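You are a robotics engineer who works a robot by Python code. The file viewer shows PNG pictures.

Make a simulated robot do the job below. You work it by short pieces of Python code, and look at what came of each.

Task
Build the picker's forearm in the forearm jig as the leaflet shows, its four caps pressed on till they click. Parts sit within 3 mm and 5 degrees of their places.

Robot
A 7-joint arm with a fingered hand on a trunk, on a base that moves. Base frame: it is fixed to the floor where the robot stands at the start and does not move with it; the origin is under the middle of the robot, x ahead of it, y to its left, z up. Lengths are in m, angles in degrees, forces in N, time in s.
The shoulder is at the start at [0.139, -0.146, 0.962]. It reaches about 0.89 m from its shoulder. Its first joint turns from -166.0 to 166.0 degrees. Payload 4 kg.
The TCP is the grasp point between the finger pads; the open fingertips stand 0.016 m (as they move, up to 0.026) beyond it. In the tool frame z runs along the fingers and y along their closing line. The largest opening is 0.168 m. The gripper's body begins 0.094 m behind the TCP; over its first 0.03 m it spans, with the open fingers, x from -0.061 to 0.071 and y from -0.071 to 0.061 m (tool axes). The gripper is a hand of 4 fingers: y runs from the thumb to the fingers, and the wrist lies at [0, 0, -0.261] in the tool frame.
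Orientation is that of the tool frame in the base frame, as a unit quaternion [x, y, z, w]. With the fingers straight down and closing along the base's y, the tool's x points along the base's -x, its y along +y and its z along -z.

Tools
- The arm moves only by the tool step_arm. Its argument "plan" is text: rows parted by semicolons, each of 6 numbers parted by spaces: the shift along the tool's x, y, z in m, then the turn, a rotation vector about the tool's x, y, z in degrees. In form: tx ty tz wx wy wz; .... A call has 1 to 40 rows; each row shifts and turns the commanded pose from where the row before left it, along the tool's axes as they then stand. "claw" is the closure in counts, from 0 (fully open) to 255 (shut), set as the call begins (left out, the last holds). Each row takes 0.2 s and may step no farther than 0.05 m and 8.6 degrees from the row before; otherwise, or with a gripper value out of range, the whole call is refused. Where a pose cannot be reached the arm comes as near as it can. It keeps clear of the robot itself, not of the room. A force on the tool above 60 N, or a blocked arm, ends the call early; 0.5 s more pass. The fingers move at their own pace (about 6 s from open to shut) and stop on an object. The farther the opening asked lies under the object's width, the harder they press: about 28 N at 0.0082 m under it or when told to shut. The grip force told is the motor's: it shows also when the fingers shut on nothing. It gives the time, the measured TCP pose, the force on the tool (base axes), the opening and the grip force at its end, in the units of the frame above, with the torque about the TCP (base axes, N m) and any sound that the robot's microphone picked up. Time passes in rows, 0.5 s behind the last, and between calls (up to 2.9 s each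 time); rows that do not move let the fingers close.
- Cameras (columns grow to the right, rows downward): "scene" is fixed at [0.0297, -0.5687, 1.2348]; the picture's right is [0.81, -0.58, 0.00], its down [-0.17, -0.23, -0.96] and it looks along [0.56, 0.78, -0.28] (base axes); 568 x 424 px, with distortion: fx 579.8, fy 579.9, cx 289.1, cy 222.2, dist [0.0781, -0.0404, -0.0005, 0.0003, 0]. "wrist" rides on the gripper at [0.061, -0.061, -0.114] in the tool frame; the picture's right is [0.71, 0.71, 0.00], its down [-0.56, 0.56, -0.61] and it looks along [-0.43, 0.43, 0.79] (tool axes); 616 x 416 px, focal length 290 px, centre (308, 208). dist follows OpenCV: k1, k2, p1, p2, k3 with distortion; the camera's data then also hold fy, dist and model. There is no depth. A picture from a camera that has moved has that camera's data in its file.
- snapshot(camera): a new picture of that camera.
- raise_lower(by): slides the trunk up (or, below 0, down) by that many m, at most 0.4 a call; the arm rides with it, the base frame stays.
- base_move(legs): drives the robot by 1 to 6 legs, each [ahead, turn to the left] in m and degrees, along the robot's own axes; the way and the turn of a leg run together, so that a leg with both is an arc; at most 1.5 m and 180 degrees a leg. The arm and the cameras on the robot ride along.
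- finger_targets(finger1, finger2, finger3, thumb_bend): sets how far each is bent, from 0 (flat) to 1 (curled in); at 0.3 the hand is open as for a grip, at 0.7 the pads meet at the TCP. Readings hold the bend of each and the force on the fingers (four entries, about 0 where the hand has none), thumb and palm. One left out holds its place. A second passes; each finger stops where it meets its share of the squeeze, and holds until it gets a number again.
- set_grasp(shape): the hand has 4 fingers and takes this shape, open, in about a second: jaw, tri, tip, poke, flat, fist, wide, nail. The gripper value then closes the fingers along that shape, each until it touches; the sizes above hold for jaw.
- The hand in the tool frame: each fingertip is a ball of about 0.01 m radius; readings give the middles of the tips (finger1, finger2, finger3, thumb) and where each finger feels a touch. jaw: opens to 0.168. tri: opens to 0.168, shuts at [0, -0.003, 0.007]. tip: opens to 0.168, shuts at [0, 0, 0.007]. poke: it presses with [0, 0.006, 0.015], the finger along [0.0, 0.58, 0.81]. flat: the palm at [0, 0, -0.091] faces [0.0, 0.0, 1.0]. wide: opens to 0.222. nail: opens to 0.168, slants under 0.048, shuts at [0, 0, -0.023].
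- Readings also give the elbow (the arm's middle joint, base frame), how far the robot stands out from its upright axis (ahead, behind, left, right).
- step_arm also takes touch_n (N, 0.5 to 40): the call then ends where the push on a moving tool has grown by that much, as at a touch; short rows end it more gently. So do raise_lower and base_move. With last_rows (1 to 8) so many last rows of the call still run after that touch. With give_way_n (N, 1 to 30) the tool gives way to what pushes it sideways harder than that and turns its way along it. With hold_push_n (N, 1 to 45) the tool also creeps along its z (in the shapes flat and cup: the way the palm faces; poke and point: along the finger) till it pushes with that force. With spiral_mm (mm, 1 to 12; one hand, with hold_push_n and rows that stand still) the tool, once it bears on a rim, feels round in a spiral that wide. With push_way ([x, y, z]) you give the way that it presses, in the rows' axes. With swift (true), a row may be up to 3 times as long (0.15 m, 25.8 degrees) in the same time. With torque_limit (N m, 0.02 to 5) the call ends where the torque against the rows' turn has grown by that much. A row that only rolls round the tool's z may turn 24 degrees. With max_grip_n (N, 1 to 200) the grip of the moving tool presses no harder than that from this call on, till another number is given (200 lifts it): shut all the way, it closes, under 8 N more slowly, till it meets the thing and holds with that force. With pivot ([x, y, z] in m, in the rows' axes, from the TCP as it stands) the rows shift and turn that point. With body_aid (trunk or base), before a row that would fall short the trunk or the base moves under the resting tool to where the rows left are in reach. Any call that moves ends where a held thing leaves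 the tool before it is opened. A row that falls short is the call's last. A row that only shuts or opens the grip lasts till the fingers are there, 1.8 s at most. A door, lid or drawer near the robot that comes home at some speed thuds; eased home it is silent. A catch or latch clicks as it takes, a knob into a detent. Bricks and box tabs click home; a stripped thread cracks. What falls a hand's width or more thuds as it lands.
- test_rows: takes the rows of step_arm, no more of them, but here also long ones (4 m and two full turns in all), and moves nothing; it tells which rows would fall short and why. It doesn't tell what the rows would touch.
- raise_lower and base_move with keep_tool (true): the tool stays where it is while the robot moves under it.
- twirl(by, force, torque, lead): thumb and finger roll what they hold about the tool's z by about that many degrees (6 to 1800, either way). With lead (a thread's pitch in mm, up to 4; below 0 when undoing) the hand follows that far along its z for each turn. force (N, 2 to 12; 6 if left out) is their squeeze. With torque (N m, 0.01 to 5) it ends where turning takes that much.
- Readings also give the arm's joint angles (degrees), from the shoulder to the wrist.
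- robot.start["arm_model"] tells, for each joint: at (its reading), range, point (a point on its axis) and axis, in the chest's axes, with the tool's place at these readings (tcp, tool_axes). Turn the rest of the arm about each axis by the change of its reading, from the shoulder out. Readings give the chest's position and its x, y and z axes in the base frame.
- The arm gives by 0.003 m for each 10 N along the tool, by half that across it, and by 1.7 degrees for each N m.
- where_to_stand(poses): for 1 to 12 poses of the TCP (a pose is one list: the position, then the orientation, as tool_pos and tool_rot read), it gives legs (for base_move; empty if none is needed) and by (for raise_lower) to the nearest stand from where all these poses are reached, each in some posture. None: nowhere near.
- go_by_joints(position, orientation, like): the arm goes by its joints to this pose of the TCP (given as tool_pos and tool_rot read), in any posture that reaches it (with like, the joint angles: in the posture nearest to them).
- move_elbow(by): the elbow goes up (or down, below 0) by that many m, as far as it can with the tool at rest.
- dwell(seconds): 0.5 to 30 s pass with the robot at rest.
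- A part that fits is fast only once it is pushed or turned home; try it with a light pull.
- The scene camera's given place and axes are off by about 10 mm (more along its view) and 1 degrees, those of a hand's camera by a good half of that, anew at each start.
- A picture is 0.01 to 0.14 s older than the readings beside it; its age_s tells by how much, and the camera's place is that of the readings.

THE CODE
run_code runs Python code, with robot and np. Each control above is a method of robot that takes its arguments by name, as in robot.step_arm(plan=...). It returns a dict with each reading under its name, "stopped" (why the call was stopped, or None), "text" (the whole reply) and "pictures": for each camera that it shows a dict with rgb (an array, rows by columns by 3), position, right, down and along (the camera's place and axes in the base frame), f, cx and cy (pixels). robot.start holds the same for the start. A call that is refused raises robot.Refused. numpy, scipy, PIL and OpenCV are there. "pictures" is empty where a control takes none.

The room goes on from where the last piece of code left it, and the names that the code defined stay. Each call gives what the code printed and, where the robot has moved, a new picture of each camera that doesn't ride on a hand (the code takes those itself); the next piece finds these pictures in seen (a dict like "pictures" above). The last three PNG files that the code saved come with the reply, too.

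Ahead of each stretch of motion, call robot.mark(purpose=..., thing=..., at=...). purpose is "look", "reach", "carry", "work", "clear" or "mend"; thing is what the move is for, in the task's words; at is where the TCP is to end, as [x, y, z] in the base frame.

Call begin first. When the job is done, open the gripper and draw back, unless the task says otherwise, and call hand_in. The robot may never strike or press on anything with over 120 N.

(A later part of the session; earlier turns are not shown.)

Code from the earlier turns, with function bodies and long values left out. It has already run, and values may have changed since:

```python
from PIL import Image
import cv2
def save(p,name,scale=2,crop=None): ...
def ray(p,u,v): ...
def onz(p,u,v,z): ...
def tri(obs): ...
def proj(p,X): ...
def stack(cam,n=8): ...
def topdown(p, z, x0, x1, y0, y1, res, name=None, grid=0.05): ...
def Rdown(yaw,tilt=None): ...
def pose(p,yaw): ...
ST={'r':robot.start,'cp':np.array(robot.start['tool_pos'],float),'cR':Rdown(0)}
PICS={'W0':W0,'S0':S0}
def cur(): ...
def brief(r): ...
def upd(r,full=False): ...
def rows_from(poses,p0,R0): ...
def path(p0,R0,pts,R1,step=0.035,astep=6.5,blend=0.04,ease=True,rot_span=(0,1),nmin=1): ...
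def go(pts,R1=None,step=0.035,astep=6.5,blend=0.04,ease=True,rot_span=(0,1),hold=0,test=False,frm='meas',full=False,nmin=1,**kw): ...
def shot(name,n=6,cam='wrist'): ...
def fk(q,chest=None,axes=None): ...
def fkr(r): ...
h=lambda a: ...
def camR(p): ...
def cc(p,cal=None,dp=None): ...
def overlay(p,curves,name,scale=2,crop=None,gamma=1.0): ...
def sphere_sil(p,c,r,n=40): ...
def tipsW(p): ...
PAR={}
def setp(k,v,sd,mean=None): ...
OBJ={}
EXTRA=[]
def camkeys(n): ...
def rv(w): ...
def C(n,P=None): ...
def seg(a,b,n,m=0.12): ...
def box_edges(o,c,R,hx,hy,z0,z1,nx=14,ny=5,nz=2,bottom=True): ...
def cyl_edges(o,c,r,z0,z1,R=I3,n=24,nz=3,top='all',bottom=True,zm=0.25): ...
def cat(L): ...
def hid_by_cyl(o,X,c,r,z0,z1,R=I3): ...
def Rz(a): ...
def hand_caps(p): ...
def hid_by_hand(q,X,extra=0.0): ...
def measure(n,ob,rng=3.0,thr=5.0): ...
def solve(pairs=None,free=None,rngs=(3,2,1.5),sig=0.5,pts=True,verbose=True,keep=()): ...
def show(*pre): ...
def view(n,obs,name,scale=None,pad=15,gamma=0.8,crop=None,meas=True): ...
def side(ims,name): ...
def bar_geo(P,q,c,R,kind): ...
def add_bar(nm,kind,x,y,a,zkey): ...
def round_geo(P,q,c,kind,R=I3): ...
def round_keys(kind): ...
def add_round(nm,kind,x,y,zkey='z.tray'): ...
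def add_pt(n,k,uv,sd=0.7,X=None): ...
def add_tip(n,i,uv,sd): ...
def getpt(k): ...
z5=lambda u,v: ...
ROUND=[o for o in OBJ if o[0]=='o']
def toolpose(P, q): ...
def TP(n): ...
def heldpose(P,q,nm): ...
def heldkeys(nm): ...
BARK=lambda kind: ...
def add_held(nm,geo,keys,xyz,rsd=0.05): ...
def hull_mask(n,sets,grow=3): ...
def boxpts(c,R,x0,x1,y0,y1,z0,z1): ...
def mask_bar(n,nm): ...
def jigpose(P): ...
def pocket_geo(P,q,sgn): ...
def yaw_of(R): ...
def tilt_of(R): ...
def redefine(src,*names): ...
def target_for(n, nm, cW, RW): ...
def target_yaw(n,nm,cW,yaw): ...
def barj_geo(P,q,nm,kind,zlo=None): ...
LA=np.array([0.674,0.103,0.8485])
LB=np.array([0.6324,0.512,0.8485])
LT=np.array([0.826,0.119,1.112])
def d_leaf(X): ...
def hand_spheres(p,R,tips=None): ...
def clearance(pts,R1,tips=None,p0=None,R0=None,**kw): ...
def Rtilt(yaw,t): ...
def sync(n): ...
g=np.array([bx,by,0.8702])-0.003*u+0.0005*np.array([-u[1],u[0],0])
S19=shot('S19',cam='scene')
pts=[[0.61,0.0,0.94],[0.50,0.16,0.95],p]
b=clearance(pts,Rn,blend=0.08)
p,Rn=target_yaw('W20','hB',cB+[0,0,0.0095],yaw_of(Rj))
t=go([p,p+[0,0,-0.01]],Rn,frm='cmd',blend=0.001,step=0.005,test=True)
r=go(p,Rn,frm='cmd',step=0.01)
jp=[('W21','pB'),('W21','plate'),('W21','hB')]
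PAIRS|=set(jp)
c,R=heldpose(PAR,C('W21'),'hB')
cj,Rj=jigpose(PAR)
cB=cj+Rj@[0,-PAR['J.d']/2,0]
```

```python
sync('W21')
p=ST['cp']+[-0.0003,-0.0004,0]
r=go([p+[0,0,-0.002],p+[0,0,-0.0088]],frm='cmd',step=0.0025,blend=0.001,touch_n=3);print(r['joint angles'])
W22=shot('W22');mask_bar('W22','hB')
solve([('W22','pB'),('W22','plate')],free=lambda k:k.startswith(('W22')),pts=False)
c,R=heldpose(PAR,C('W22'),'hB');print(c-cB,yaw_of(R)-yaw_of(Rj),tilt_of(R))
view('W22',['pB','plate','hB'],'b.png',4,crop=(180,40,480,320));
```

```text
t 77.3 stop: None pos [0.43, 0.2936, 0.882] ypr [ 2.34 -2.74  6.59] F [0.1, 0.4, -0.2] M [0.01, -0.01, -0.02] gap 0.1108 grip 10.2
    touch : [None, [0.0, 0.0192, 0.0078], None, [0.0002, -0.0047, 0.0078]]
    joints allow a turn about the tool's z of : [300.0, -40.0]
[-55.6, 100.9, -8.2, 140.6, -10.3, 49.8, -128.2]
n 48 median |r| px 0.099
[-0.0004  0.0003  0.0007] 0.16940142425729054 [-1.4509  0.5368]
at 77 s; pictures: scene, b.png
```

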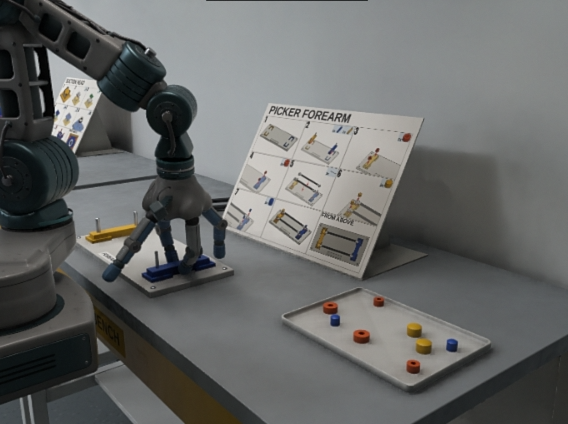

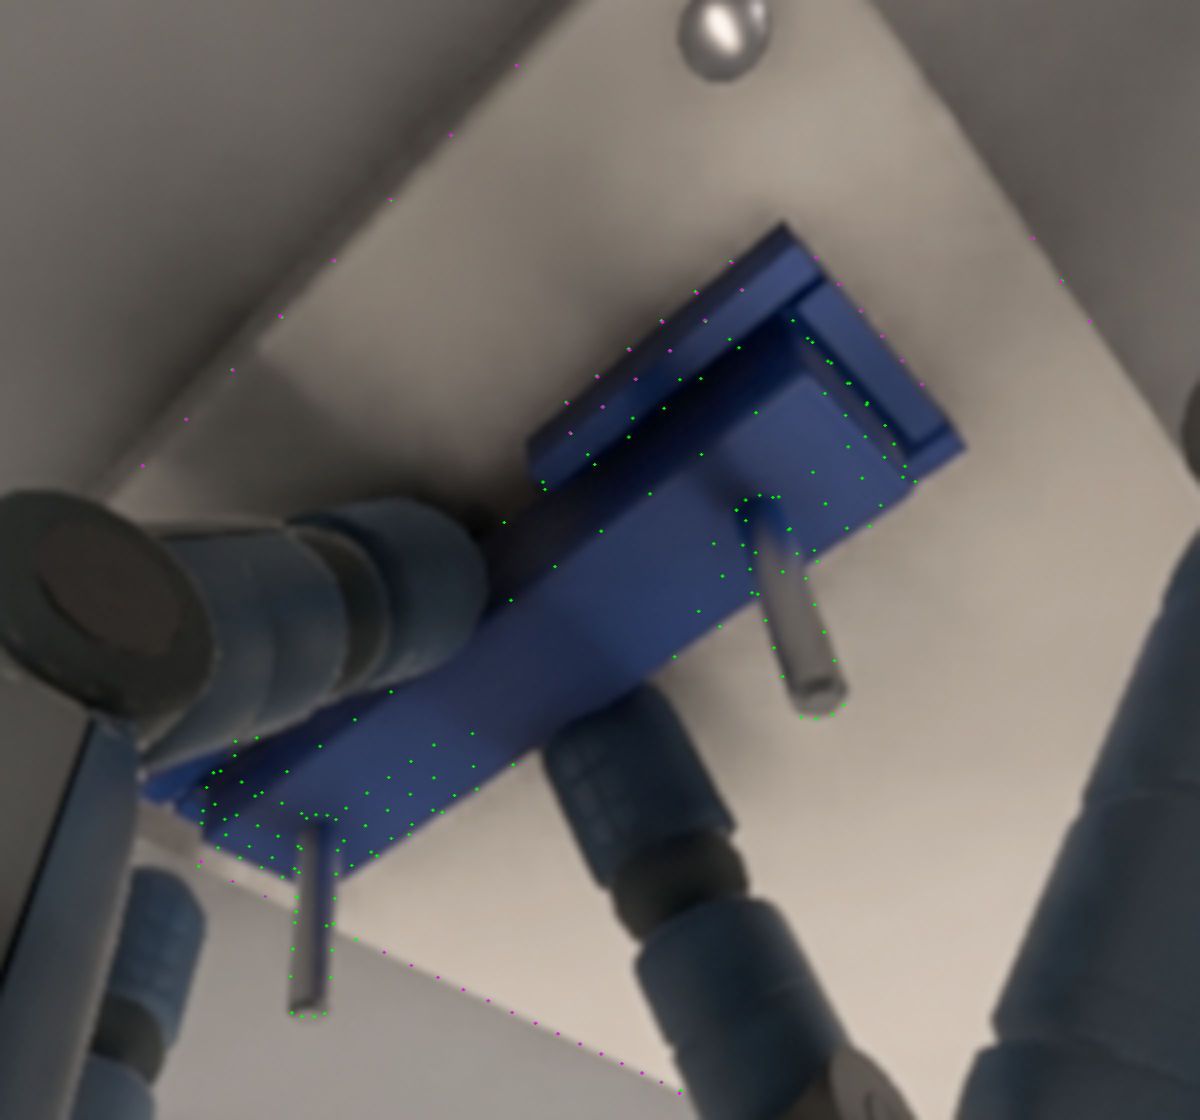

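```python
robot.mark(purpose='clear',thing='blue bar',at=[0.46,0.24,0.97])
upd(robot.finger_targets(finger2=0.57,thumb_bend=0.62))
print(ST['r']['fingertips'])
r=go(ST['cp']+[0,0,0.06],frm='cmd',step=0.02)
r=go([0.46,0.25,0.975],Rdown(-20),frm='cmd',step=0.03);print(r['joint angles'])
W23=shot('W23');S23=shot('S23',cam='scene')
add_bar('Bj','B',cB[0],cB[1],1.6,'J.z');OBJ['Bj']['fn']=lambda P,q:barj_geo(P,q,'Bj','B')
jp=[('W23','Bj'),('W23','plate'),('S23','Bj')];PAIRS|=set(jp);solve(rngs=(2.5,1.5));show('Bj','W23','w');print(cB)
view('W23',['Bj','plate'],'a.png',2,crop=(0,0,616,416))
# rectified leaflet from the scene camera
def leafview(n,name,res=0.0003):
    q=C(n);u=LA-LB;v=LT-LA;W=int(np.linalg.norm(u)/res);H=int(np.linalg.norm(v)/res)
    a,b=np.meshgrid(np.linspace(0,1,W),np.linspace(1,0,H));P=LB+a.ravel()[:,None]*u+b.ravel()[:,None]*v
    uv=proj(q,P).astype(np.float32);uv[(P-q['position'])@q['along']<0.02]=-9
    im=cv2.remap(q['rgb'],uv[:,0].reshape(H,W),uv[:,1].reshape(H,W),cv2.INTER_LANCZOS4);Image.fromarray(im).save(name)
leafview('S14','b.png')
```

```text
t 78.6 stop: None pos [0.4309, 0.2959, 0.8823] ypr [ 2.34 -2.74  6.48] F [-0.8, 1.9, 5.8] M [-0.09, -0.02, -0.02] gap 0.113 grip 3.3
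    mean force : [0.18, 0.39, 1.09]
    touch : [None, None, None, [0.0056, -0.0274, 0.0182]]
[[0.1238, 0.0003, -0.0117], [-0.0001, 0.0383, 0.0072], [-0.0771, -0.0001, 0.006], [0.0003, -0.0267, 0.0071]]
t 80.0 stop: None pos [0.4299, 0.2929, 0.9416] ypr [ 2.46 -2.85  6.48] F [0.1, 0.1, 1.2] M [-0.01, 0.05, -0.02] gap 0.113 grip 0.1
    joints allow a turn about the tool's z of : [290.0, -50.0]
t 81.7 stop: None pos [0.4595, 0.2511, 0.9761] ypr [-19.92  -0.25   0.07] F [0.4, 0.0, -0.7] M [0.03, 0.01, -0.01] gap 0.1129 grip 0.0
    joints allow a turn about the tool's z of : [280.0, -60.0]
[-57.0, 96.0, -8.3, 119.5, -0.6, 68.7, -107.2]
n 4053 median |r| px 0.211
Bj.x=0.4333(0.4)  Bj.y=0.3034(0.4)  Bj.a=0.0347(2.6)
W23.d0=-0.0005(0.2)  W23.d1=0.0004(0.2)  W23.d2=-0.0001(0.2)  W23.d3=0.0001(0.7)  W23.d4=0.0005(0.7)  W23.d5=0.0002(0.6)
w0=0.0043(0.3)  w1=-0.0029(0.3)  w2=-0.0017(0.5)  w3=-0.0057(0.7)  w4=0.0025(0.7)  w5=0.0051(0.6)
[0.4337 0.3037 0.8592]
at 82 s; pictures: scene, a.png, b.png
```

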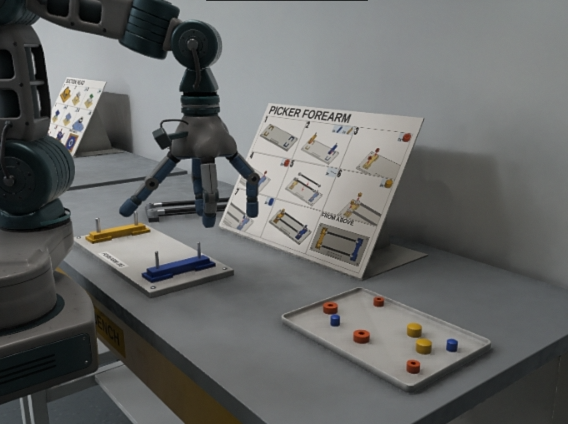

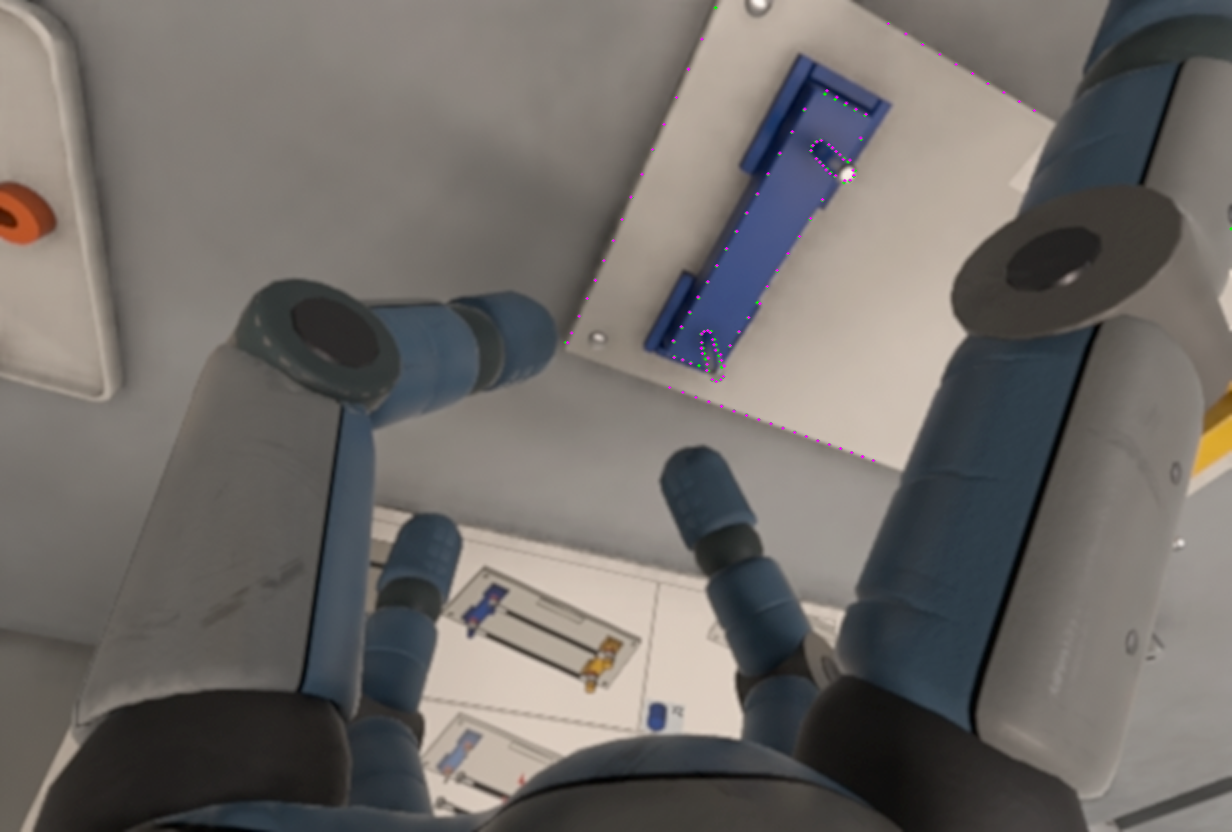

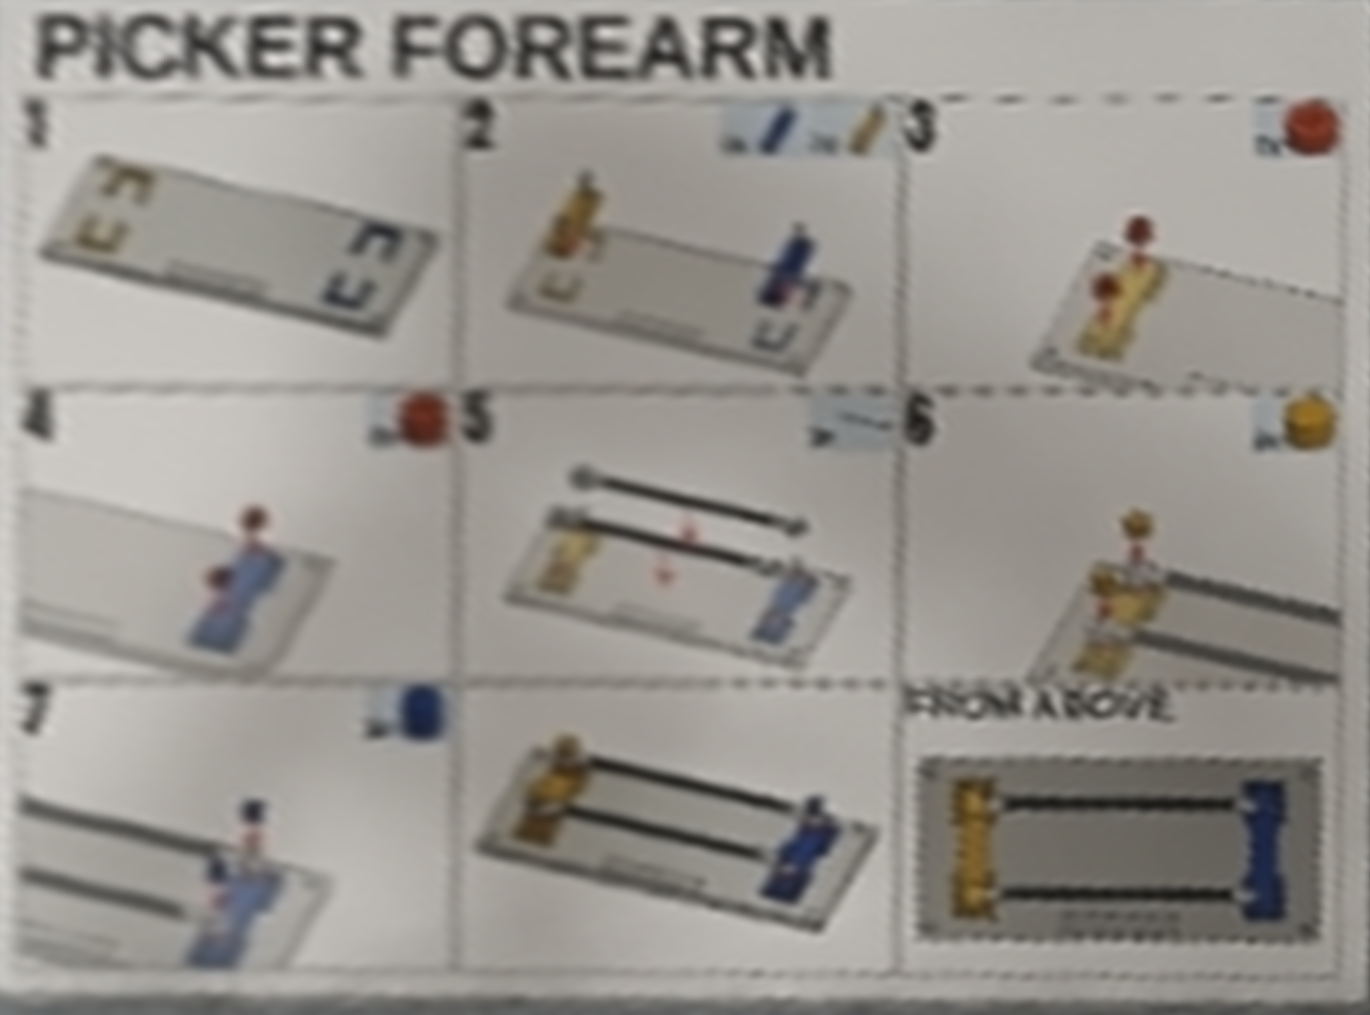

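```python
sync('W23')
def xy(o): return np.array([PAR[o+'.x'],PAR[o+'.y']])
robot.mark(purpose='reach',thing='wide red spacer',at=[*xy('oL2'),0.865])
upd(robot.set_grasp(shape='nail'))
r=go([*xy('oL2'),0.925],Rdown(-45),frm='cmd',step=0.03,claw=204,full=True)
W24=shot('W24');S24=shot('S24',cam='scene');save(W24,'a.png');save(S24,'b.png',5,(250,180,480,380))
```

```text
t 82.6 stop: None pos [0.4596, 0.2513, 0.9762] ypr [-19.81  -0.36   0.05] F [0.4, 0.7, -0.8] M [0.0, 0.02, -0.01] gap 0.1674 grip 0.0
t: 85.7
tool_pos: [0.5227, -0.0575, 0.9268]
tool_rot: [0.384, 0.924, 0.002, -0.002]
ft_force: [-0.3, -0.7, 0.3]
moment: [0.02, 0.0, 0.0]
finger_gap: 0.0337
grip_force: 0.0
shape: nail
bend: [0.04, 0.69, 0.04, 0.45]
finger forces: [0.0, 0.0, 0.0, 0.0, 0.0, 0.0]
fingertips: [[0.1236, -0.0005, -0.0131], [-0.0004, 0.0262, -0.0242], [-0.1238, 0.0001, -0.0128], [-0.0001, -0.0266, -0.0228]]
joint angles: [-16.8, 79.3, 29.7, 80.2, 0.0, 70.4, -106.0]
elbow: [0.3846, 0.1888, 1.2484]
joints allow a turn about the tool's z of: [270.0, -60.0]
trunk travel left (down, up): [-0.526, 0.064]
robot x, y, heading: [0.0914, 0.2761, 1.7]
stands out: [0.525, 0.255, 0.267, 0.45]
chest position: [0.0907, 0.2753, 1.0419]
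chest axes: [[0.9997, 0.0243, 0.0], [-0.0243, 0.9997, -0.0002], [0.0, 0.0002, 1.0]]
at 86 s; pictures: scene, a.png, b.png
```

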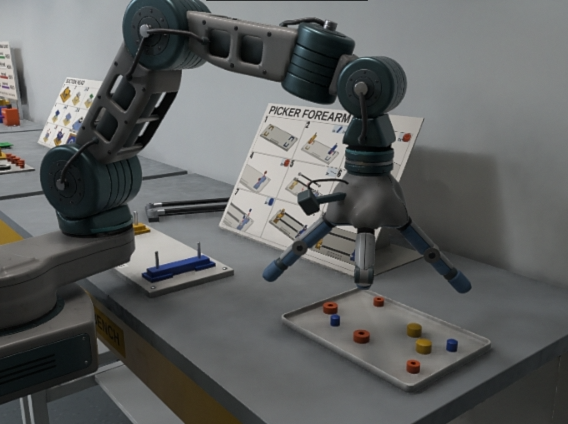

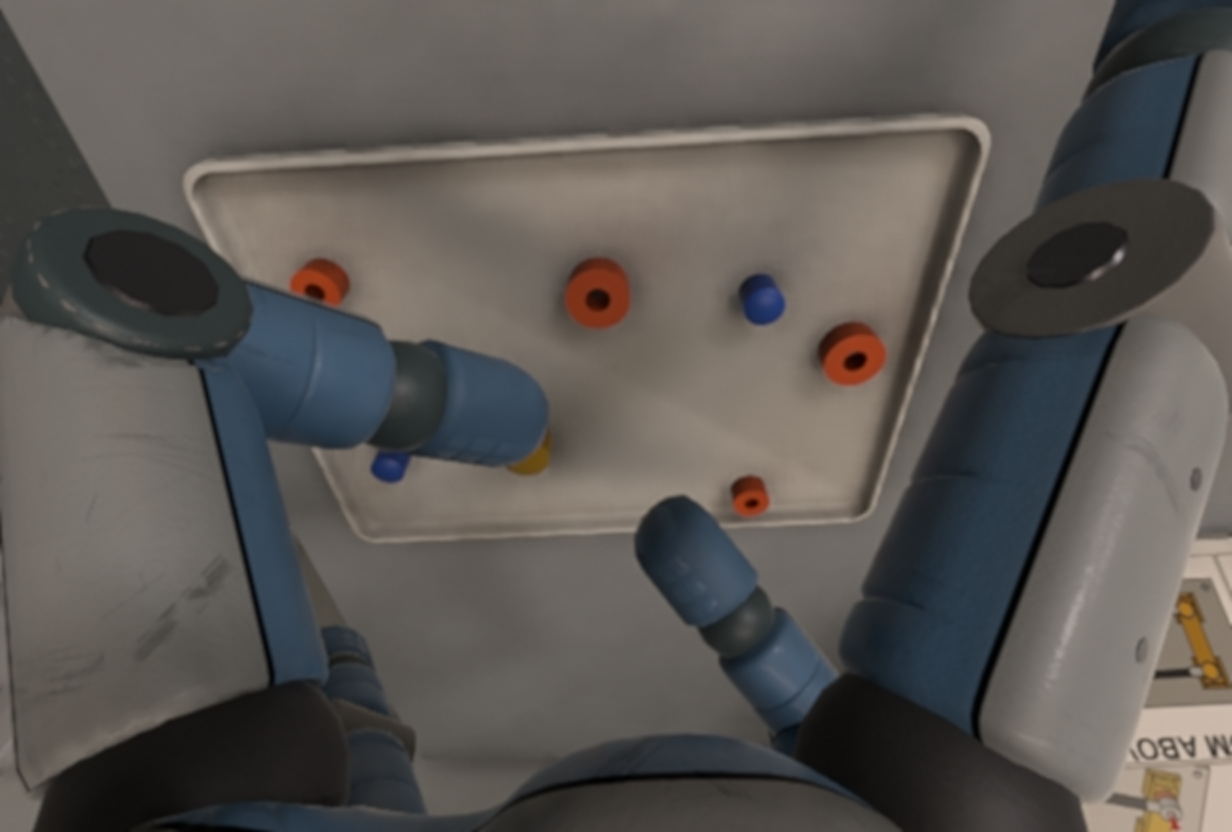

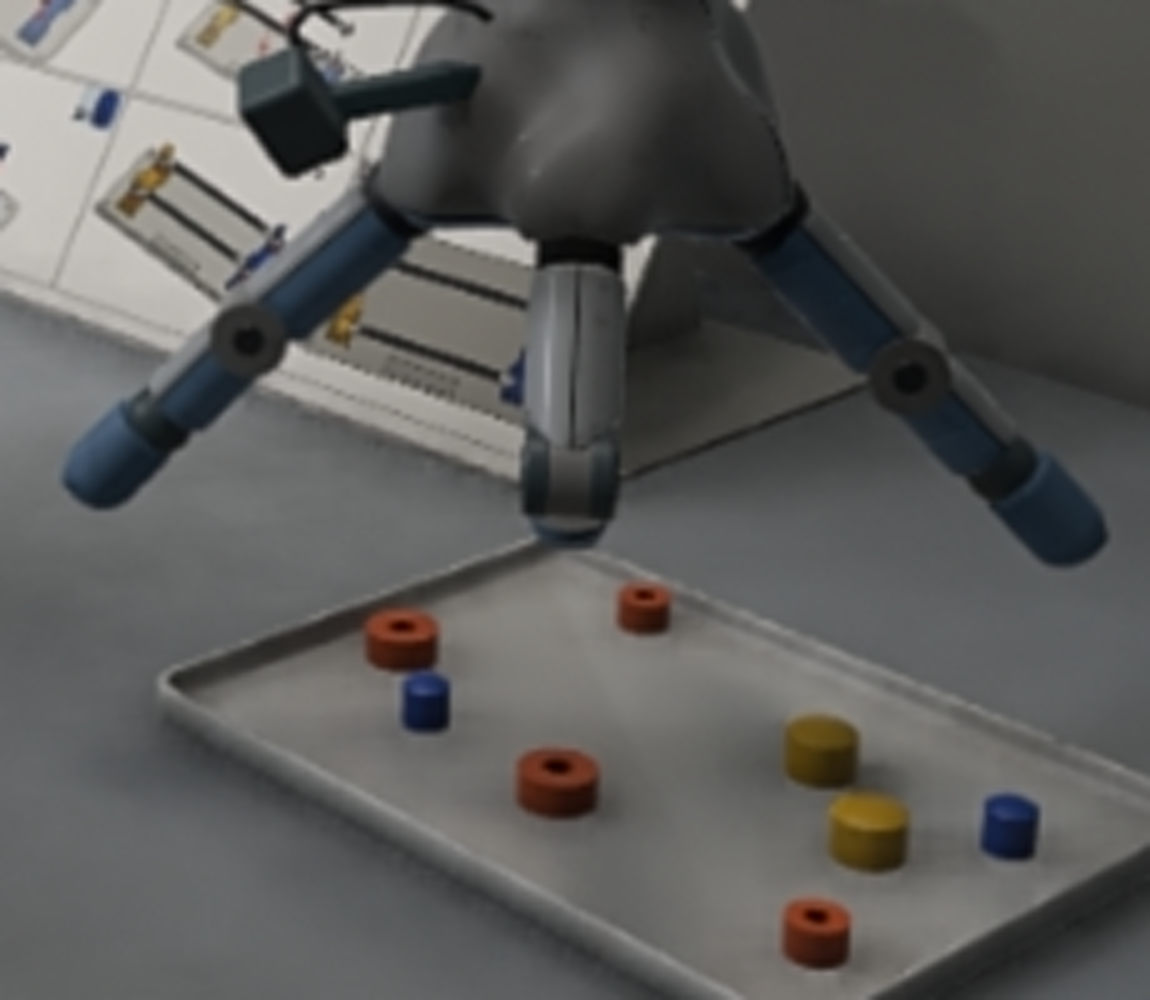

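```python
FING_NAIL=True
jp=[('W24',o) for o in('oL1','oL2','oB1','oS1')];PAIRS|=set(jp);solve(rngs=(2.5,1.5));show('o','k.','z.','w','W24');sync('W24')
upd(robot.set_grasp(shape='tip'))
r=go([*xy('oL2'),0.892],Rdown(-45),frm='cmd',step=0.004,claw=203,max_grip_n=8,full=True)
W25=shot('W25');PAIRS.add(('W25','oL2'));solve([('W25',o) for o in('oL2','oB1')],free=lambda k:k.startswith('W25'),pts=False);show('W25')
q=C('W25');X,T,V=OBJ['oL2']['fn'](PAR,q);overlay(q,[sphere_sil(q,c,0.0095) for c in tipsW(W25)]+[X[V]],'a.png',4,(180,80,480,300),gamma=0.7);print(TP('W25')[0],xy('oL2'))
```

```text
n 4189 median |r| px 0.209
oL1.x=0.5465(0.3)  oL1.y=0.0349(0.3)  oL2.x=0.5213(0.3)  oL2.y=-0.0580(0.3)  oS1.x=0.6209(0.4)  oS1.y=0.0076(0.3)  oS2.x=0.5180(0.4)  oS2.y=-0.1513(0.3)  oY1.x=0.5907(0.4)  oY1.y=-0.0892(0.3)  oY2.x=0.5660(0.4)  oY2.y=-0.1266(0.3)  oB1.x=0.5235(0.3)  oB1.y=-0.0019(0.3)  oB2.x=0.5975(0.4)  oB2.y=-0.1465(0.4)
k.rL=0.0108(0.0)  k.hL=0.0095(0.1)  k.iL=0.0041(0.1)  k.rS=0.0076(0.1)  k.hS=0.0092(0.2)  k.iS=0.0030(3.0)  k.rY=0.0097(0.0)  k.hY=0.0114(0.2)  k.rB=0.0067(0.0)  k.hB=0.0113(0.1)
z.tab=0.8493(0.4)  z.tray=0.8529(0.4)
w0=0.0043(0.3)  w1=-0.0037(0.3)  w2=-0.0030(0.4)  w3=-0.0056(0.7)  w4=0.0023(0.7)  w5=0.0046(0.6)
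W24.d0=-0.0005(0.2)  W24.d1=0.0007(0.2)  W24.d2=-0.0002(0.2)  W24.d3=0.0001(0.7)  W24.d4=0.0003(0.7)  W24.d5=0.0003(0.6)
t 86.6 stop: None pos [0.5227, -0.0575, 0.9268] ypr [-45.03   0.17   0.19] F [-0.2, -0.8, 1.2] M [0.02, 0.0, 0.0] gap 0.1638 grip 0.0
t: 89.2
tool_pos: [0.5205, -0.0588, 0.8909]
tool_rot: [0.383, 0.924, -0.004, 0.001]
ft_force: [-0.2, -0.2, 0.4]
moment: [-0.01, 0.01, 0.01]
finger_gap: 0.0347
grip_force: 0.1
shape: tip
bend: [0.06, 0.62, 0.05, 0.62]
finger forces: [0.0, 0.0, 0.1, 0.0, 0.0, 0.1]
fingertips: [[0.1234, 0.0, -0.0136], [0.0, 0.0273, 0.0073], [-0.1238, 0.0001, -0.0128], [0.0005, -0.0265, 0.0066]]
joint angles: [-18.2, 80.7, 32.2, 83.5, 0.5, 63.9, -106.5]
elbow: [0.3913, 0.1802, 1.2467]
joints allow a turn about the tool's z of: [280.0, -60.0]
trunk travel left (down, up): [-0.526, 0.064]
robot x, y, heading: [0.0914, 0.2761, 1.7]
stands out: [0.523, 0.255, 0.267, 0.45]
chest position: [0.0908, 0.2751, 1.0419]
chest axes: [[0.9997, 0.0243, -0.0001], [-0.0243, 0.9997, 0.0001], [0.0001, -0.0001, 1.0]]
n 90 median |r| px 0.211
W25.d0=0.0008(0.1)  W25.d1=0.0001(0.1)  W25.d2=0.0001(0.2)  W25.d3=0.0001(0.7)  W25.d4=-0.0001(0.7)  W25.d5=-0.0002(0.7)
[ 0.5211 -0.0583  0.8912] [ 0.5213 -0.058 ]
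at 89 s; pictures: scene, a.png
```

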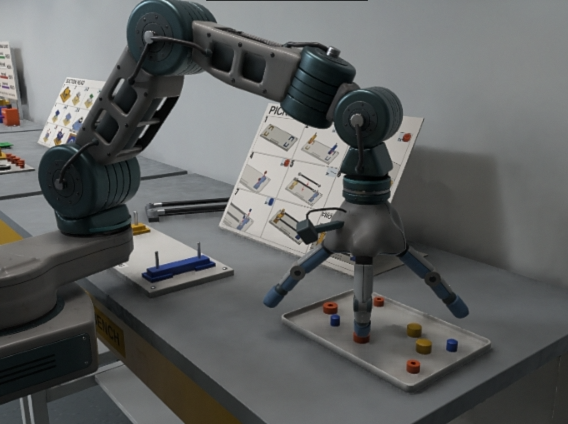

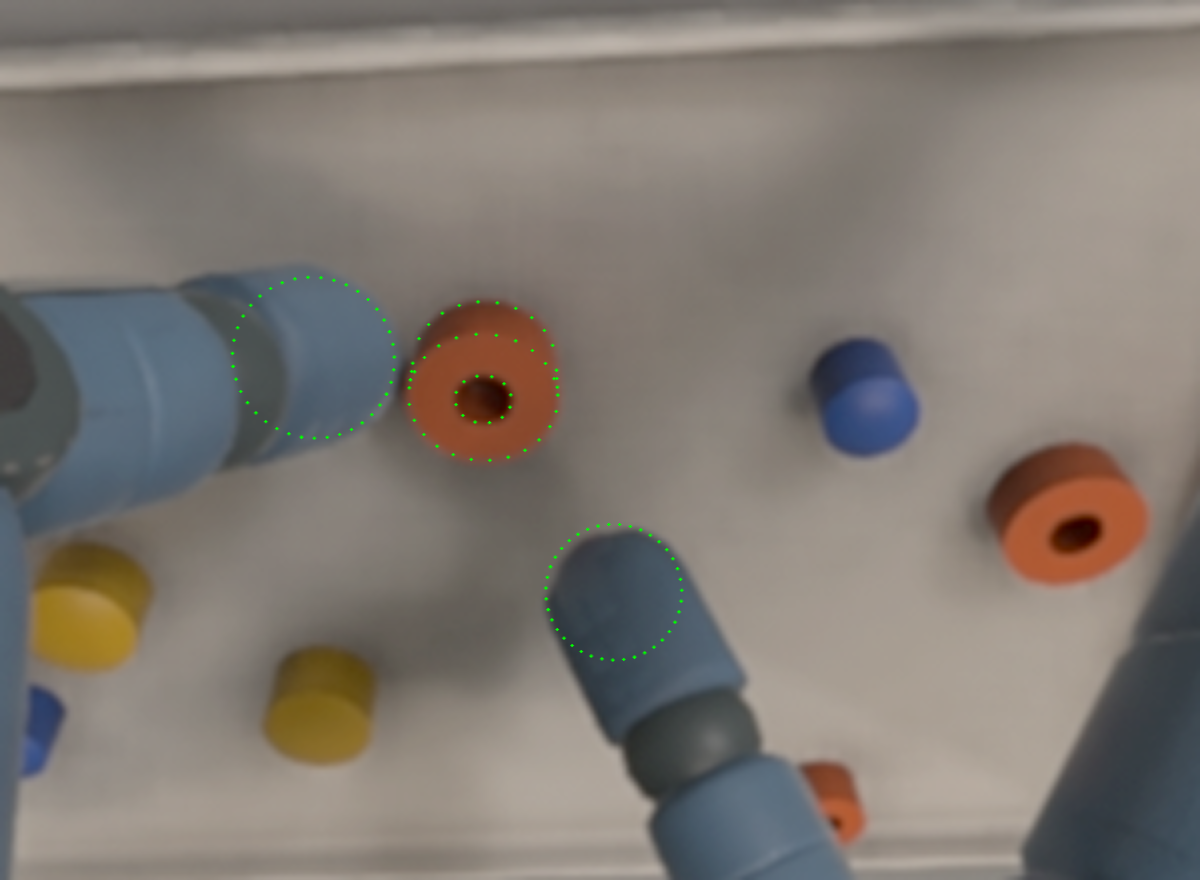

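```python
sync('W25')
g=np.array([*xy('oL2'),0.870])
r=go(g,Rdown(-45),frm='cmd',step=0.004,touch_n=2,full=True)
r=go(ST['cp'],frm='cmd',claw=255,max_grip_n=6,hold=3,full=True)
W26=shot('W26');view('W26',['oL2'],'a.png',4,crop=(180,80,480,300));
```

```text
t: 91.5
tool_pos: [0.5201, -0.059, 0.8716]
tool_rot: [0.383, 0.924, 0.001, -0.002]
ft_force: [0.0, 0.2, 1.0]
moment: [-0.01, 0.03, 0.02]
finger_gap: 0.0343
grip_force: 0.0
shape: tip
bend: [0.04, 0.62, 0.04, 0.62]
finger forces: [0.1, 0.1, 0.0, 0.0, 0.5, 0.0]
fingertips: [[0.1244, 0.0005, -0.0128], [0.0, 0.0273, 0.0073], [-0.1253, -0.0003, -0.0123], [0.0005, -0.0265, 0.0066]]
touch: [-, -, -, [-0.0026, -0.0275, 0.0188]]
joint angles: [-17.9, 80.6, 34.3, 84.3, 0.0, 61.7, -106.3]
elbow: [0.3936, 0.1745, 1.2384]
joints allow a turn about the tool's z of: [270.0, -60.0]
trunk travel left (down, up): [-0.526, 0.064]
robot x, y, heading: [0.0914, 0.2761, 1.7]
stands out: [0.524, 0.255, 0.267, 0.451]
chest position: [0.0908, 0.2752, 1.0418]
chest axes: [[0.9997, 0.0243, 0.0], [-0.0243, 0.9997, 0.0], [0.0, 0.0, 1.0]]
stopped in row 8: the force on the tool changed by as much as was asked; the commanded pose now lies on the row's line, as far along as the tool got
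t: 93.7
tool_pos: [0.5201, -0.0589, 0.8714]
tool_rot: [0.383, 0.924, 0.001, -0.002]
ft_force: [-0.4, -0.1, 1.0]
mean force: [-0.23, 0.02, 0.62]
moment: [0.01, 0.02, 0.01]
finger_gap: 0.018
grip_force: 6.4
shape: tip
bend: [0.2, 0.66, 0.22, 0.66]
finger forces: [0.1, 5.3, 0.0, 0.0, 5.3, 0.1]
fingertips: [[0.1048, -0.0001, 0.0016], [0.0002, 0.0176, 0.0058], [-0.1023, -0.0002, 0.0021], [0.0003, -0.0169, 0.0056]]
touch: [-, [0.0003, 0.0111, 0.0074], -, [-0.0005, -0.0093, 0.0078]]
joint angles: [-18.0, 80.7, 34.2, 84.4, -0.1, 61.6, -106.2]
elbow: [0.3943, 0.177, 1.2366]
joints allow a turn about the tool's z of: [270.0, -60.0]
trunk travel left (down, up): [-0.526, 0.064]
robot x, y, heading: [0.0914, 0.2761, 1.7]
stands out: [0.509, 0.255, 0.267, 0.435]
chest position: [0.0908, 0.2751, 1.0418]
chest axes: [[0.9997, 0.0243, -0.0001], [-0.0243, 0.9997, 0.0], [0.0001, 0.0, 1.0]]
at 94 s; pictures: scene, a.png
```

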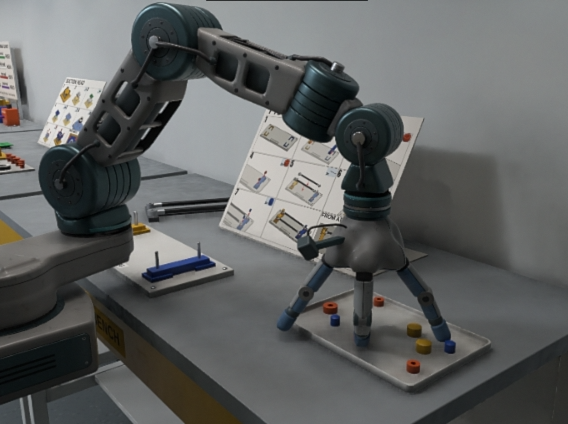

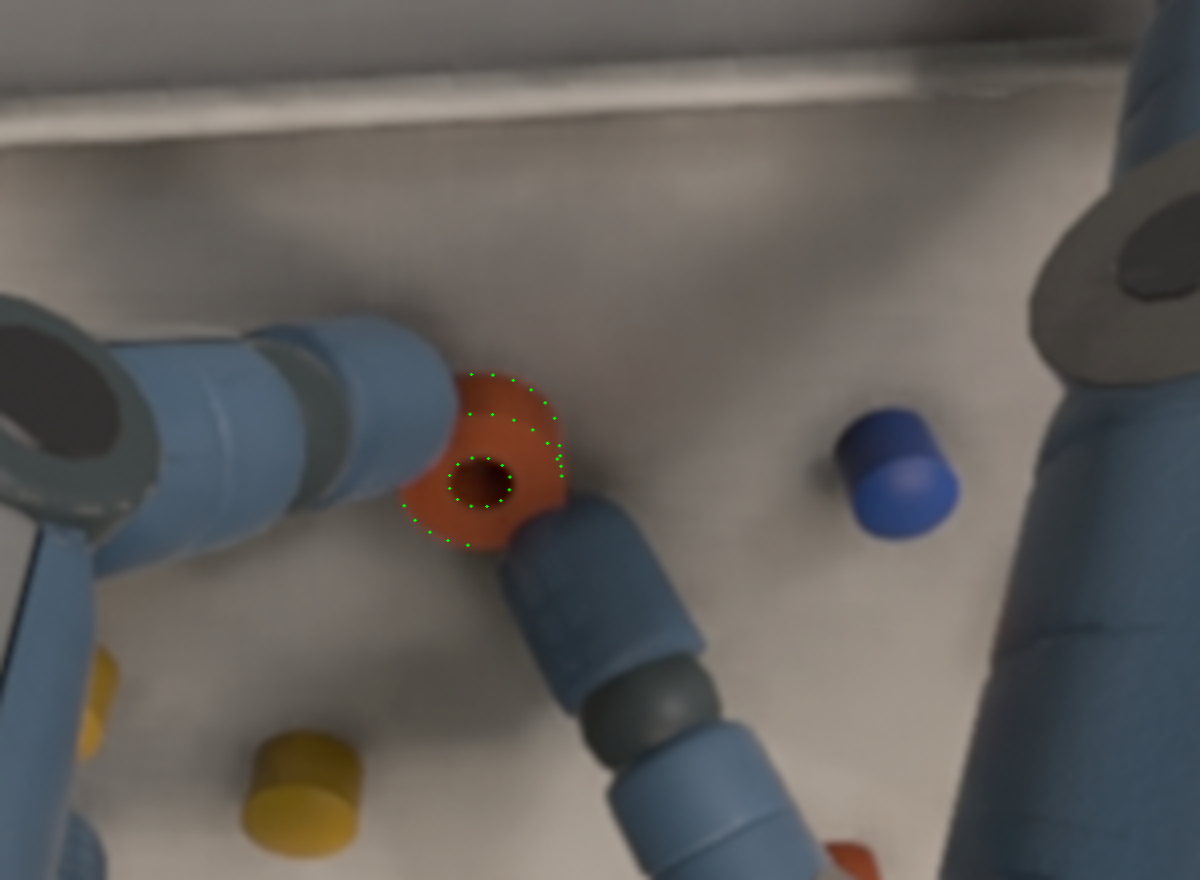

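```python
def pinpos(bar,s): return np.array([PAR[bar+'.x'],PAR[bar+'.y'],PAR['J.z']])+Rz(PAR[bar+'.a'])@[s*PAR['bar.p']/2,0,0]
robot.mark(purpose='carry',thing='wide red spacer',at=list(pinpos('Yj',1)+[0,0,0.035]))
r=go(ST['cp']+[0,0,0.035],frm='cmd',step=0.008,full=True)
W27=shot('W27');S27=shot('S27',cam='scene')
def hold_round(nm,kind,z=0.0185): add_held(nm,lambda P,q,c,R:round_geo(P,q,c,kind,R),round_keys(kind),[0,0,z],0.08);setp(nm+'.rz',0,1e-4)
hold_round('hL2','L')
solve([('W27','hL2')],free=lambda k:k.startswith('hL2'),rngs=(4,2,1.5),pts=False);show('hL2')
view('W27',['hL2'],'a.png',4,crop=(180,80,480,300));view('S27',ROUND,'b.png',5,meas=False);
```

```text
t: 95.4
tool_pos: [0.522, -0.0598, 0.9061]
tool_rot: [0.383, 0.924, 0.001, -0.001]
ft_force: [0.0, 0.1, 0.7]
moment: [-0.01, -0.03, -0.02]
finger_gap: 0.018
grip_force: 6.2
shape: tip
bend: [0.27, 0.66, 0.27, 0.66]
finger forces: [0.1, 5.4, 0.0, 0.1, 5.4, 0.0]
fingertips: [[0.0963, -0.0002, 0.0054], [0.0002, 0.0176, 0.0058], [-0.0971, 0.0003, 0.0049], [0.0003, -0.0169, 0.0056]]
touch: [-, [0.0007, 0.011, 0.0077], -, [-0.0005, -0.0098, 0.0082]]
joint angles: [-16.5, 79.2, 30.9, 82.6, 0.0, 66.7, -106.2]
elbow: [0.3885, 0.184, 1.2456]
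joints allow a turn about the tool's z of: [280.0, -60.0]
trunk travel left (down, up): [-0.526, 0.064]
robot x, y, heading: [0.0914, 0.2761, 1.7]
stands out: [0.504, 0.255, 0.267, 0.431]
chest position: [0.0908, 0.2751, 1.0419]
chest axes: [[0.9997, 0.0243, 0.0], [-0.0243, 0.9997, 0.0], [0.0, 0.0, 1.0]]
n 30 median |r| px 0.163
hL2.x=0.0005(0.5)  hL2.rx=0.0068(32.3)  hL2.y=0.0003(0.6)  hL2.ry=-0.0155(16.1)  hL2.z=0.0176(0.9)  hL2.rz=0.0000(0.1)
at 95 s; pictures: scene, a.png, b.png
```

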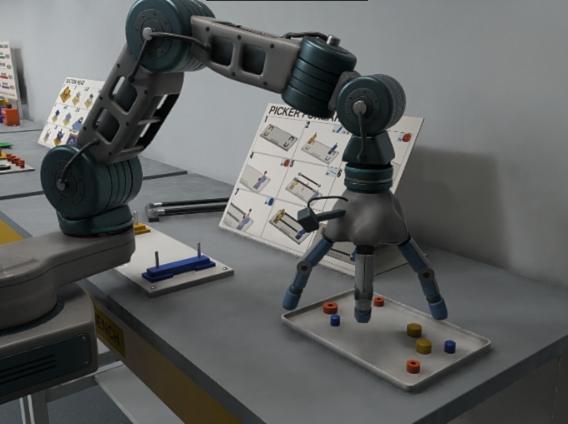

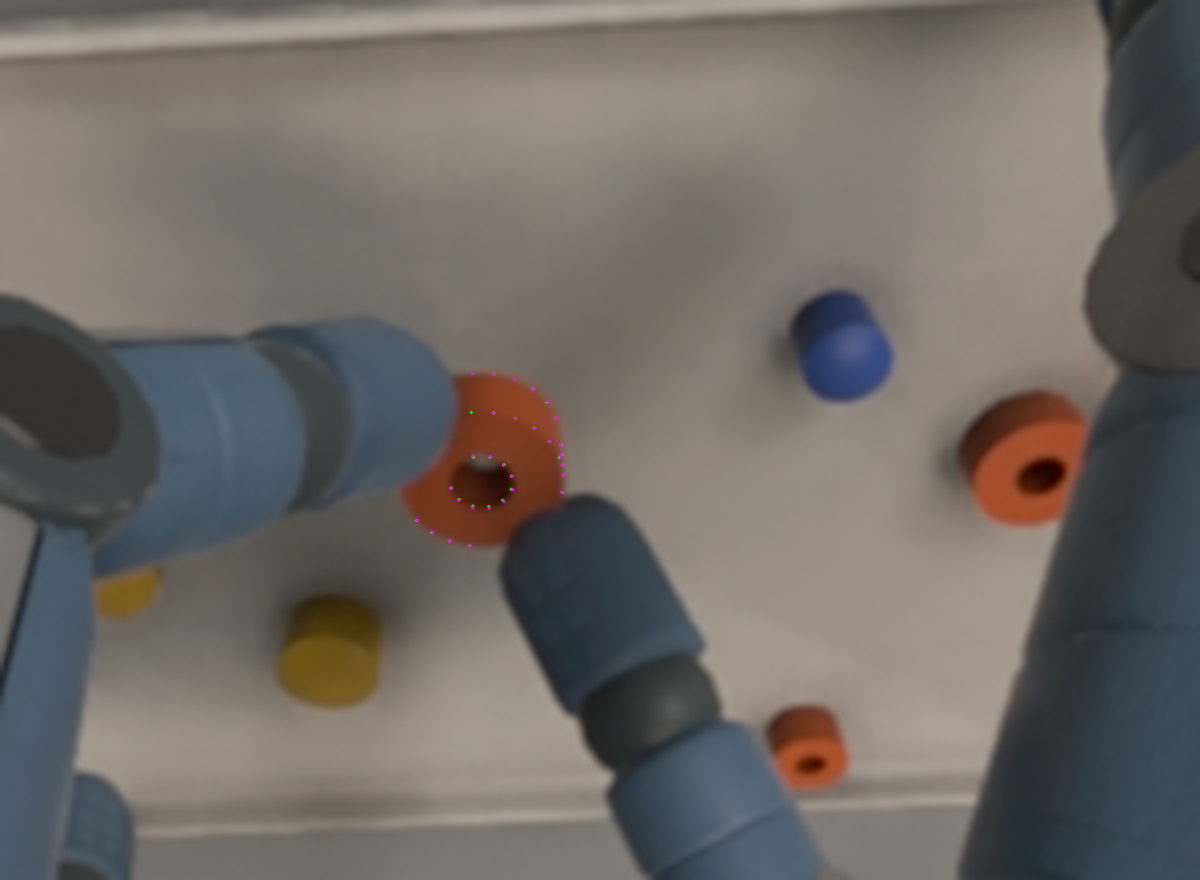

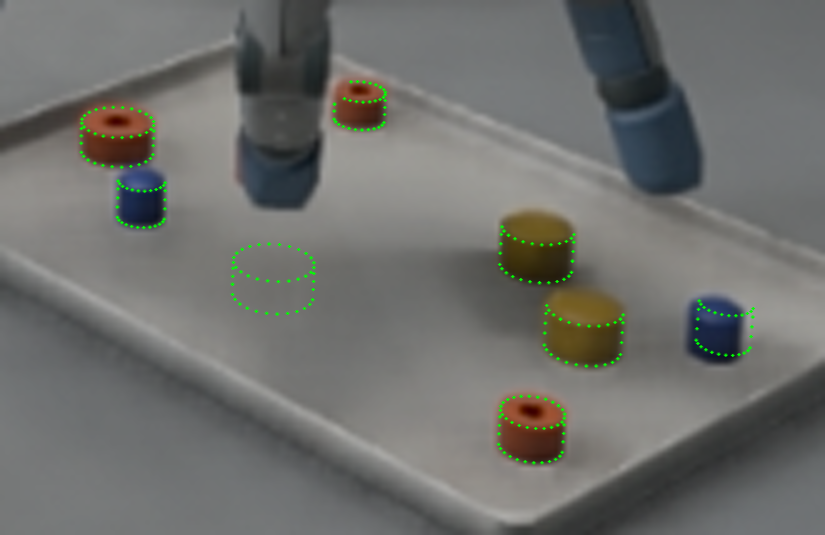

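```python
def rest_constraint(n,nm,zkey,sd=0.0002,tsd=0.02):
    def f(P):
        c,R=heldpose(P,C(n,P),nm);return np.array([(c[2]-P[zkey])/sd,R[2,0]/tsd,R[2,1]/tsd])
    EXTRA.append((f,camkeys(n)+heldkeys(nm)+[zkey]))
def mask_round(n,nm,kind):
    c,R=heldpose(PAR,C(n),nm);t=np.linspace(0,2*np.pi,30);r_=PAR['k.r'+kind]
    hull_mask(n,[c+np.vstack([np.c_[r_*np.cos(t),r_*np.sin(t),0*t+z] for z in(0,PAR['k.h'+kind]+0.001)])@R.T])
jp=[('W26','hL2'),('W27','hL2'),('W26','oB1'),('W26','oY1'),('W25','oB1'),('W25','oL1'),('W25','oY1'),('W27','oB1'),('W27','oY1'),('W27','oS1')];PAIRS|=set(jp)
rest_constraint('W26','hL2','z.tray')
solve(jp,free=lambda k:k.startswith(('hL2','W25','W26','W27')),rngs=(3,1.5));show('hL2','W26','W27');sync('W27')
top=pinpos('Yj',1)+[0,0,0.045]
p,Rn=target_yaw('W27','hL2',top+[0,0,0.025],-45)
pts=[[0.52,0.0,0.95],[0.48,0.3,0.965],p];clearance(pts,Rn,blend=0.08)
r=go(pts,Rdown(-45),frm='cmd',blend=0.08,step=0.04);print(r['joint angles'],r['fingertips'])
W28=shot('W28');mask_round('W28','hL2','L')
jp=[('W28','hL2'),('W28','Yj'),('W28','plate')];PAIRS|=set(jp);solve(rngs=(3,1.5));show('hL2','W28','Yj','w','pin')
c,R=heldpose(PAR,C('W28'),'hL2');print(c-pinpos('Yj',1)-[0,0,0.045],tilt_of(R))
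view('W28',['hL2','Yj','plate'],'a.png',5,crop=(190,10,430,250));
```

```text
n 371 median |r| px 0.214
hL2.x=0.0003(0.2)  hL2.rx=0.0004(15.0)  hL2.y=0.0006(0.2)  hL2.ry=-0.0099(10.2)  hL2.z=0.0180(0.2)  hL2.rz=-0.0000(0.1)
W26.d0=0.0003(0.1)  W26.d1=0.0002(0.1)  W26.d2=-0.0001(0.1)  W26.d3=-0.0001(0.7)  W26.d4=-0.0001(0.7)  W26.d5=0.0003(0.6)
W27.d0=0.0003(0.1)  W27.d1=0.0007(0.1)  W27.d2=-0.0001(0.2)  W27.d3=0.0000(0.7)  W27.d4=0.0001(0.7)  W27.d5=-0.0001(0.6)
{'leaf': (0.1232, 'f3.2', array([0.465, 0.562, 0.948])), 'wall': (0.3122, 'f3.2', array([ 0.52 , -0.027,  0.93 ])), 'table': (0.0426, 'f2.2', array([ 0.521, -0.056,  0.908]))}
t 99.5 stop: None pos [0.4631, 0.5626, 0.9472] ypr [-45.03   0.06   0.15] F [0.7, 0.3, 0.3] M [-0.01, 0.01, 0.05] gap 0.018 grip 6.2
    touch : [None, [0.0008, 0.0109, 0.0069], None, [-0.0009, -0.0101, 0.0078]]
    joints allow a turn about the tool's z of : [190.0, -150.0]
[-83.8, 63.4, 2.7, 113.3, -0.3, 64.0, -22.8] [[0.0963, -0.0002, 0.0054], [0.0002, 0.0176, 0.0058], [-0.0971, 0.0003, 0.0049], [0.0003, -0.0169, 0.0056]]
n 4718 median |r| px 0.203
hL2.x=0.0009(0.3)  hL2.rx=-0.0012(13.7)  hL2.y=0.0006(0.3)  hL2.ry=-0.0080(8.9)  hL2.z=0.0180(0.5)  hL2.rz=-0.0000(0.1)
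W28.d0=0.0001(0.2)  W28.d1=0.0003(0.2)  W28.d2=-0.0001(0.3)  W28.d3=0.0001(0.7)  W28.d4=-0.0000(0.7)  W28.d5=-0.0000(0.7)
Yj.x=0.4243(0.3)  Yj.y=0.5618(0.3)  Yj.a=0.0294(1.7)
w0=0.0048(0.2)  w1=-0.0039(0.3)  w2=-0.0033(0.4)  w3=-0.0055(0.6)  w4=0.0023(0.6)  w5=0.0047(0.5)
pin.rY=0.0038(0.0)  pin.rB=0.0027(0.0)  pin.hY=0.0442(0.1)  pin.hB=0.0445(0.2)
[-0.0028  0.0009  0.0226] [-0.0241 -0.1931]
at 100 s; pictures: scene, a.png
```

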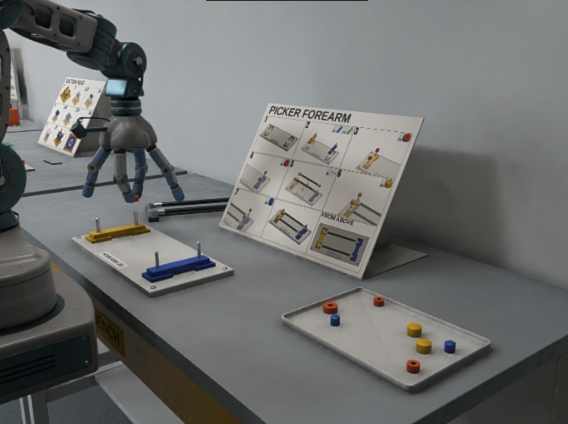

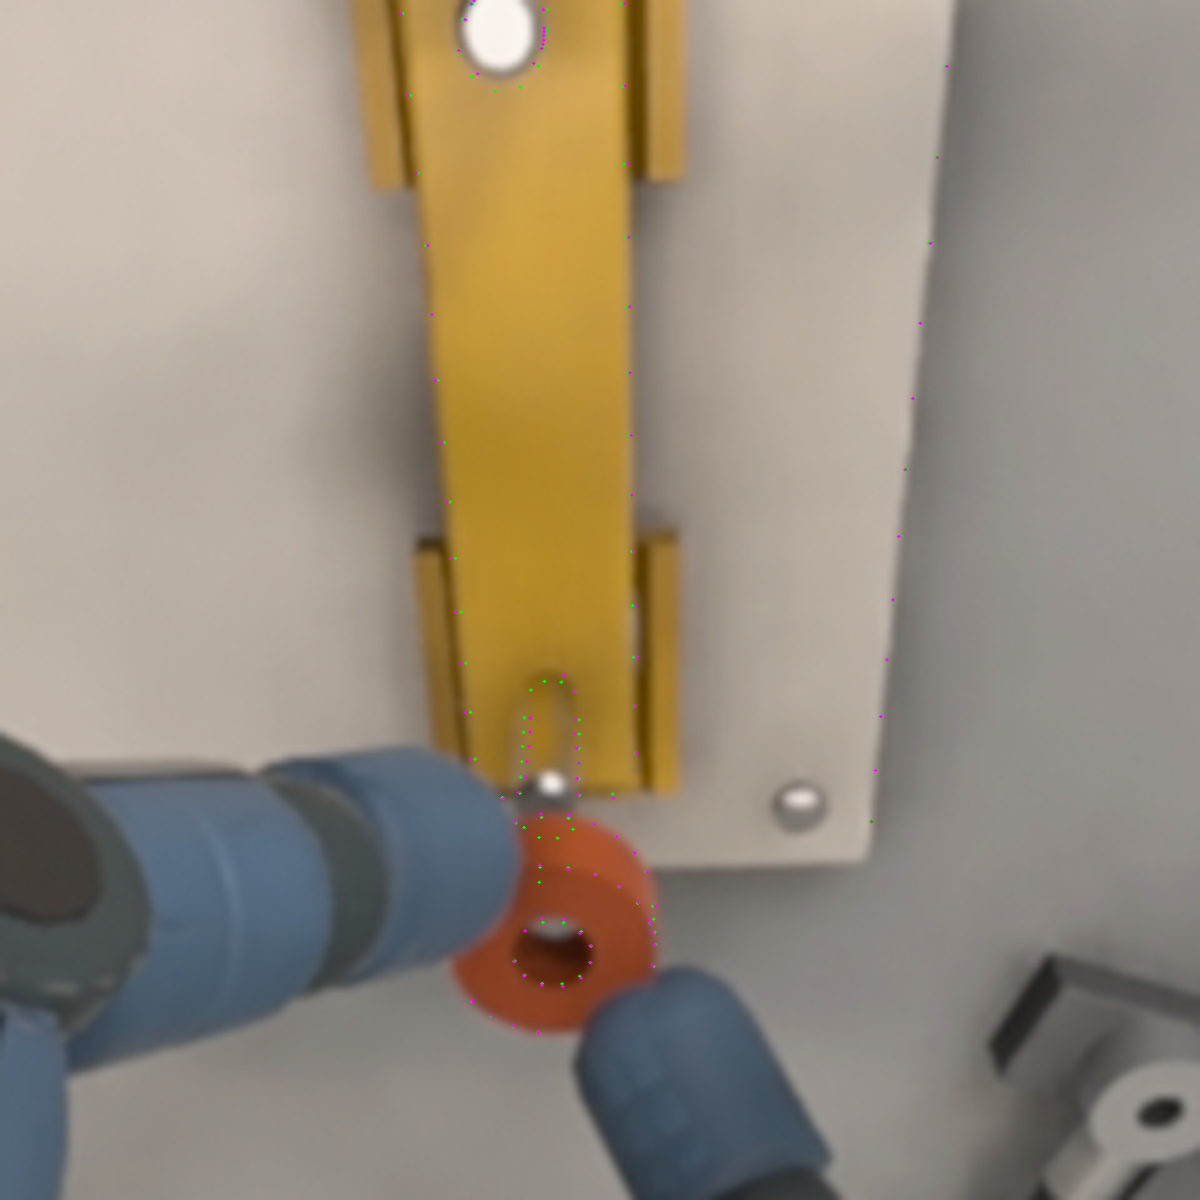

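```python
def zoom(n,crop,s,g=0.8):
    im=PICS[n]['rgb'][crop[1]:crop[3],crop[0]:crop[2]];return cv2.resize((255*(im/255.)**g).astype(np.uint8),None,fx=s,fy=s,interpolation=cv2.INTER_CUBIC)
side([zoom('W9',(338,130,380,195),10),zoom('W9',(216,225,258,290),10),zoom('W20',(356,155,398,220),10)],'a.png')
view('W28',['Yj','plate'],'b.png',8,crop=(240,0,360,80));
```

```text
at 100 s; pictures: a.png, b.png
```

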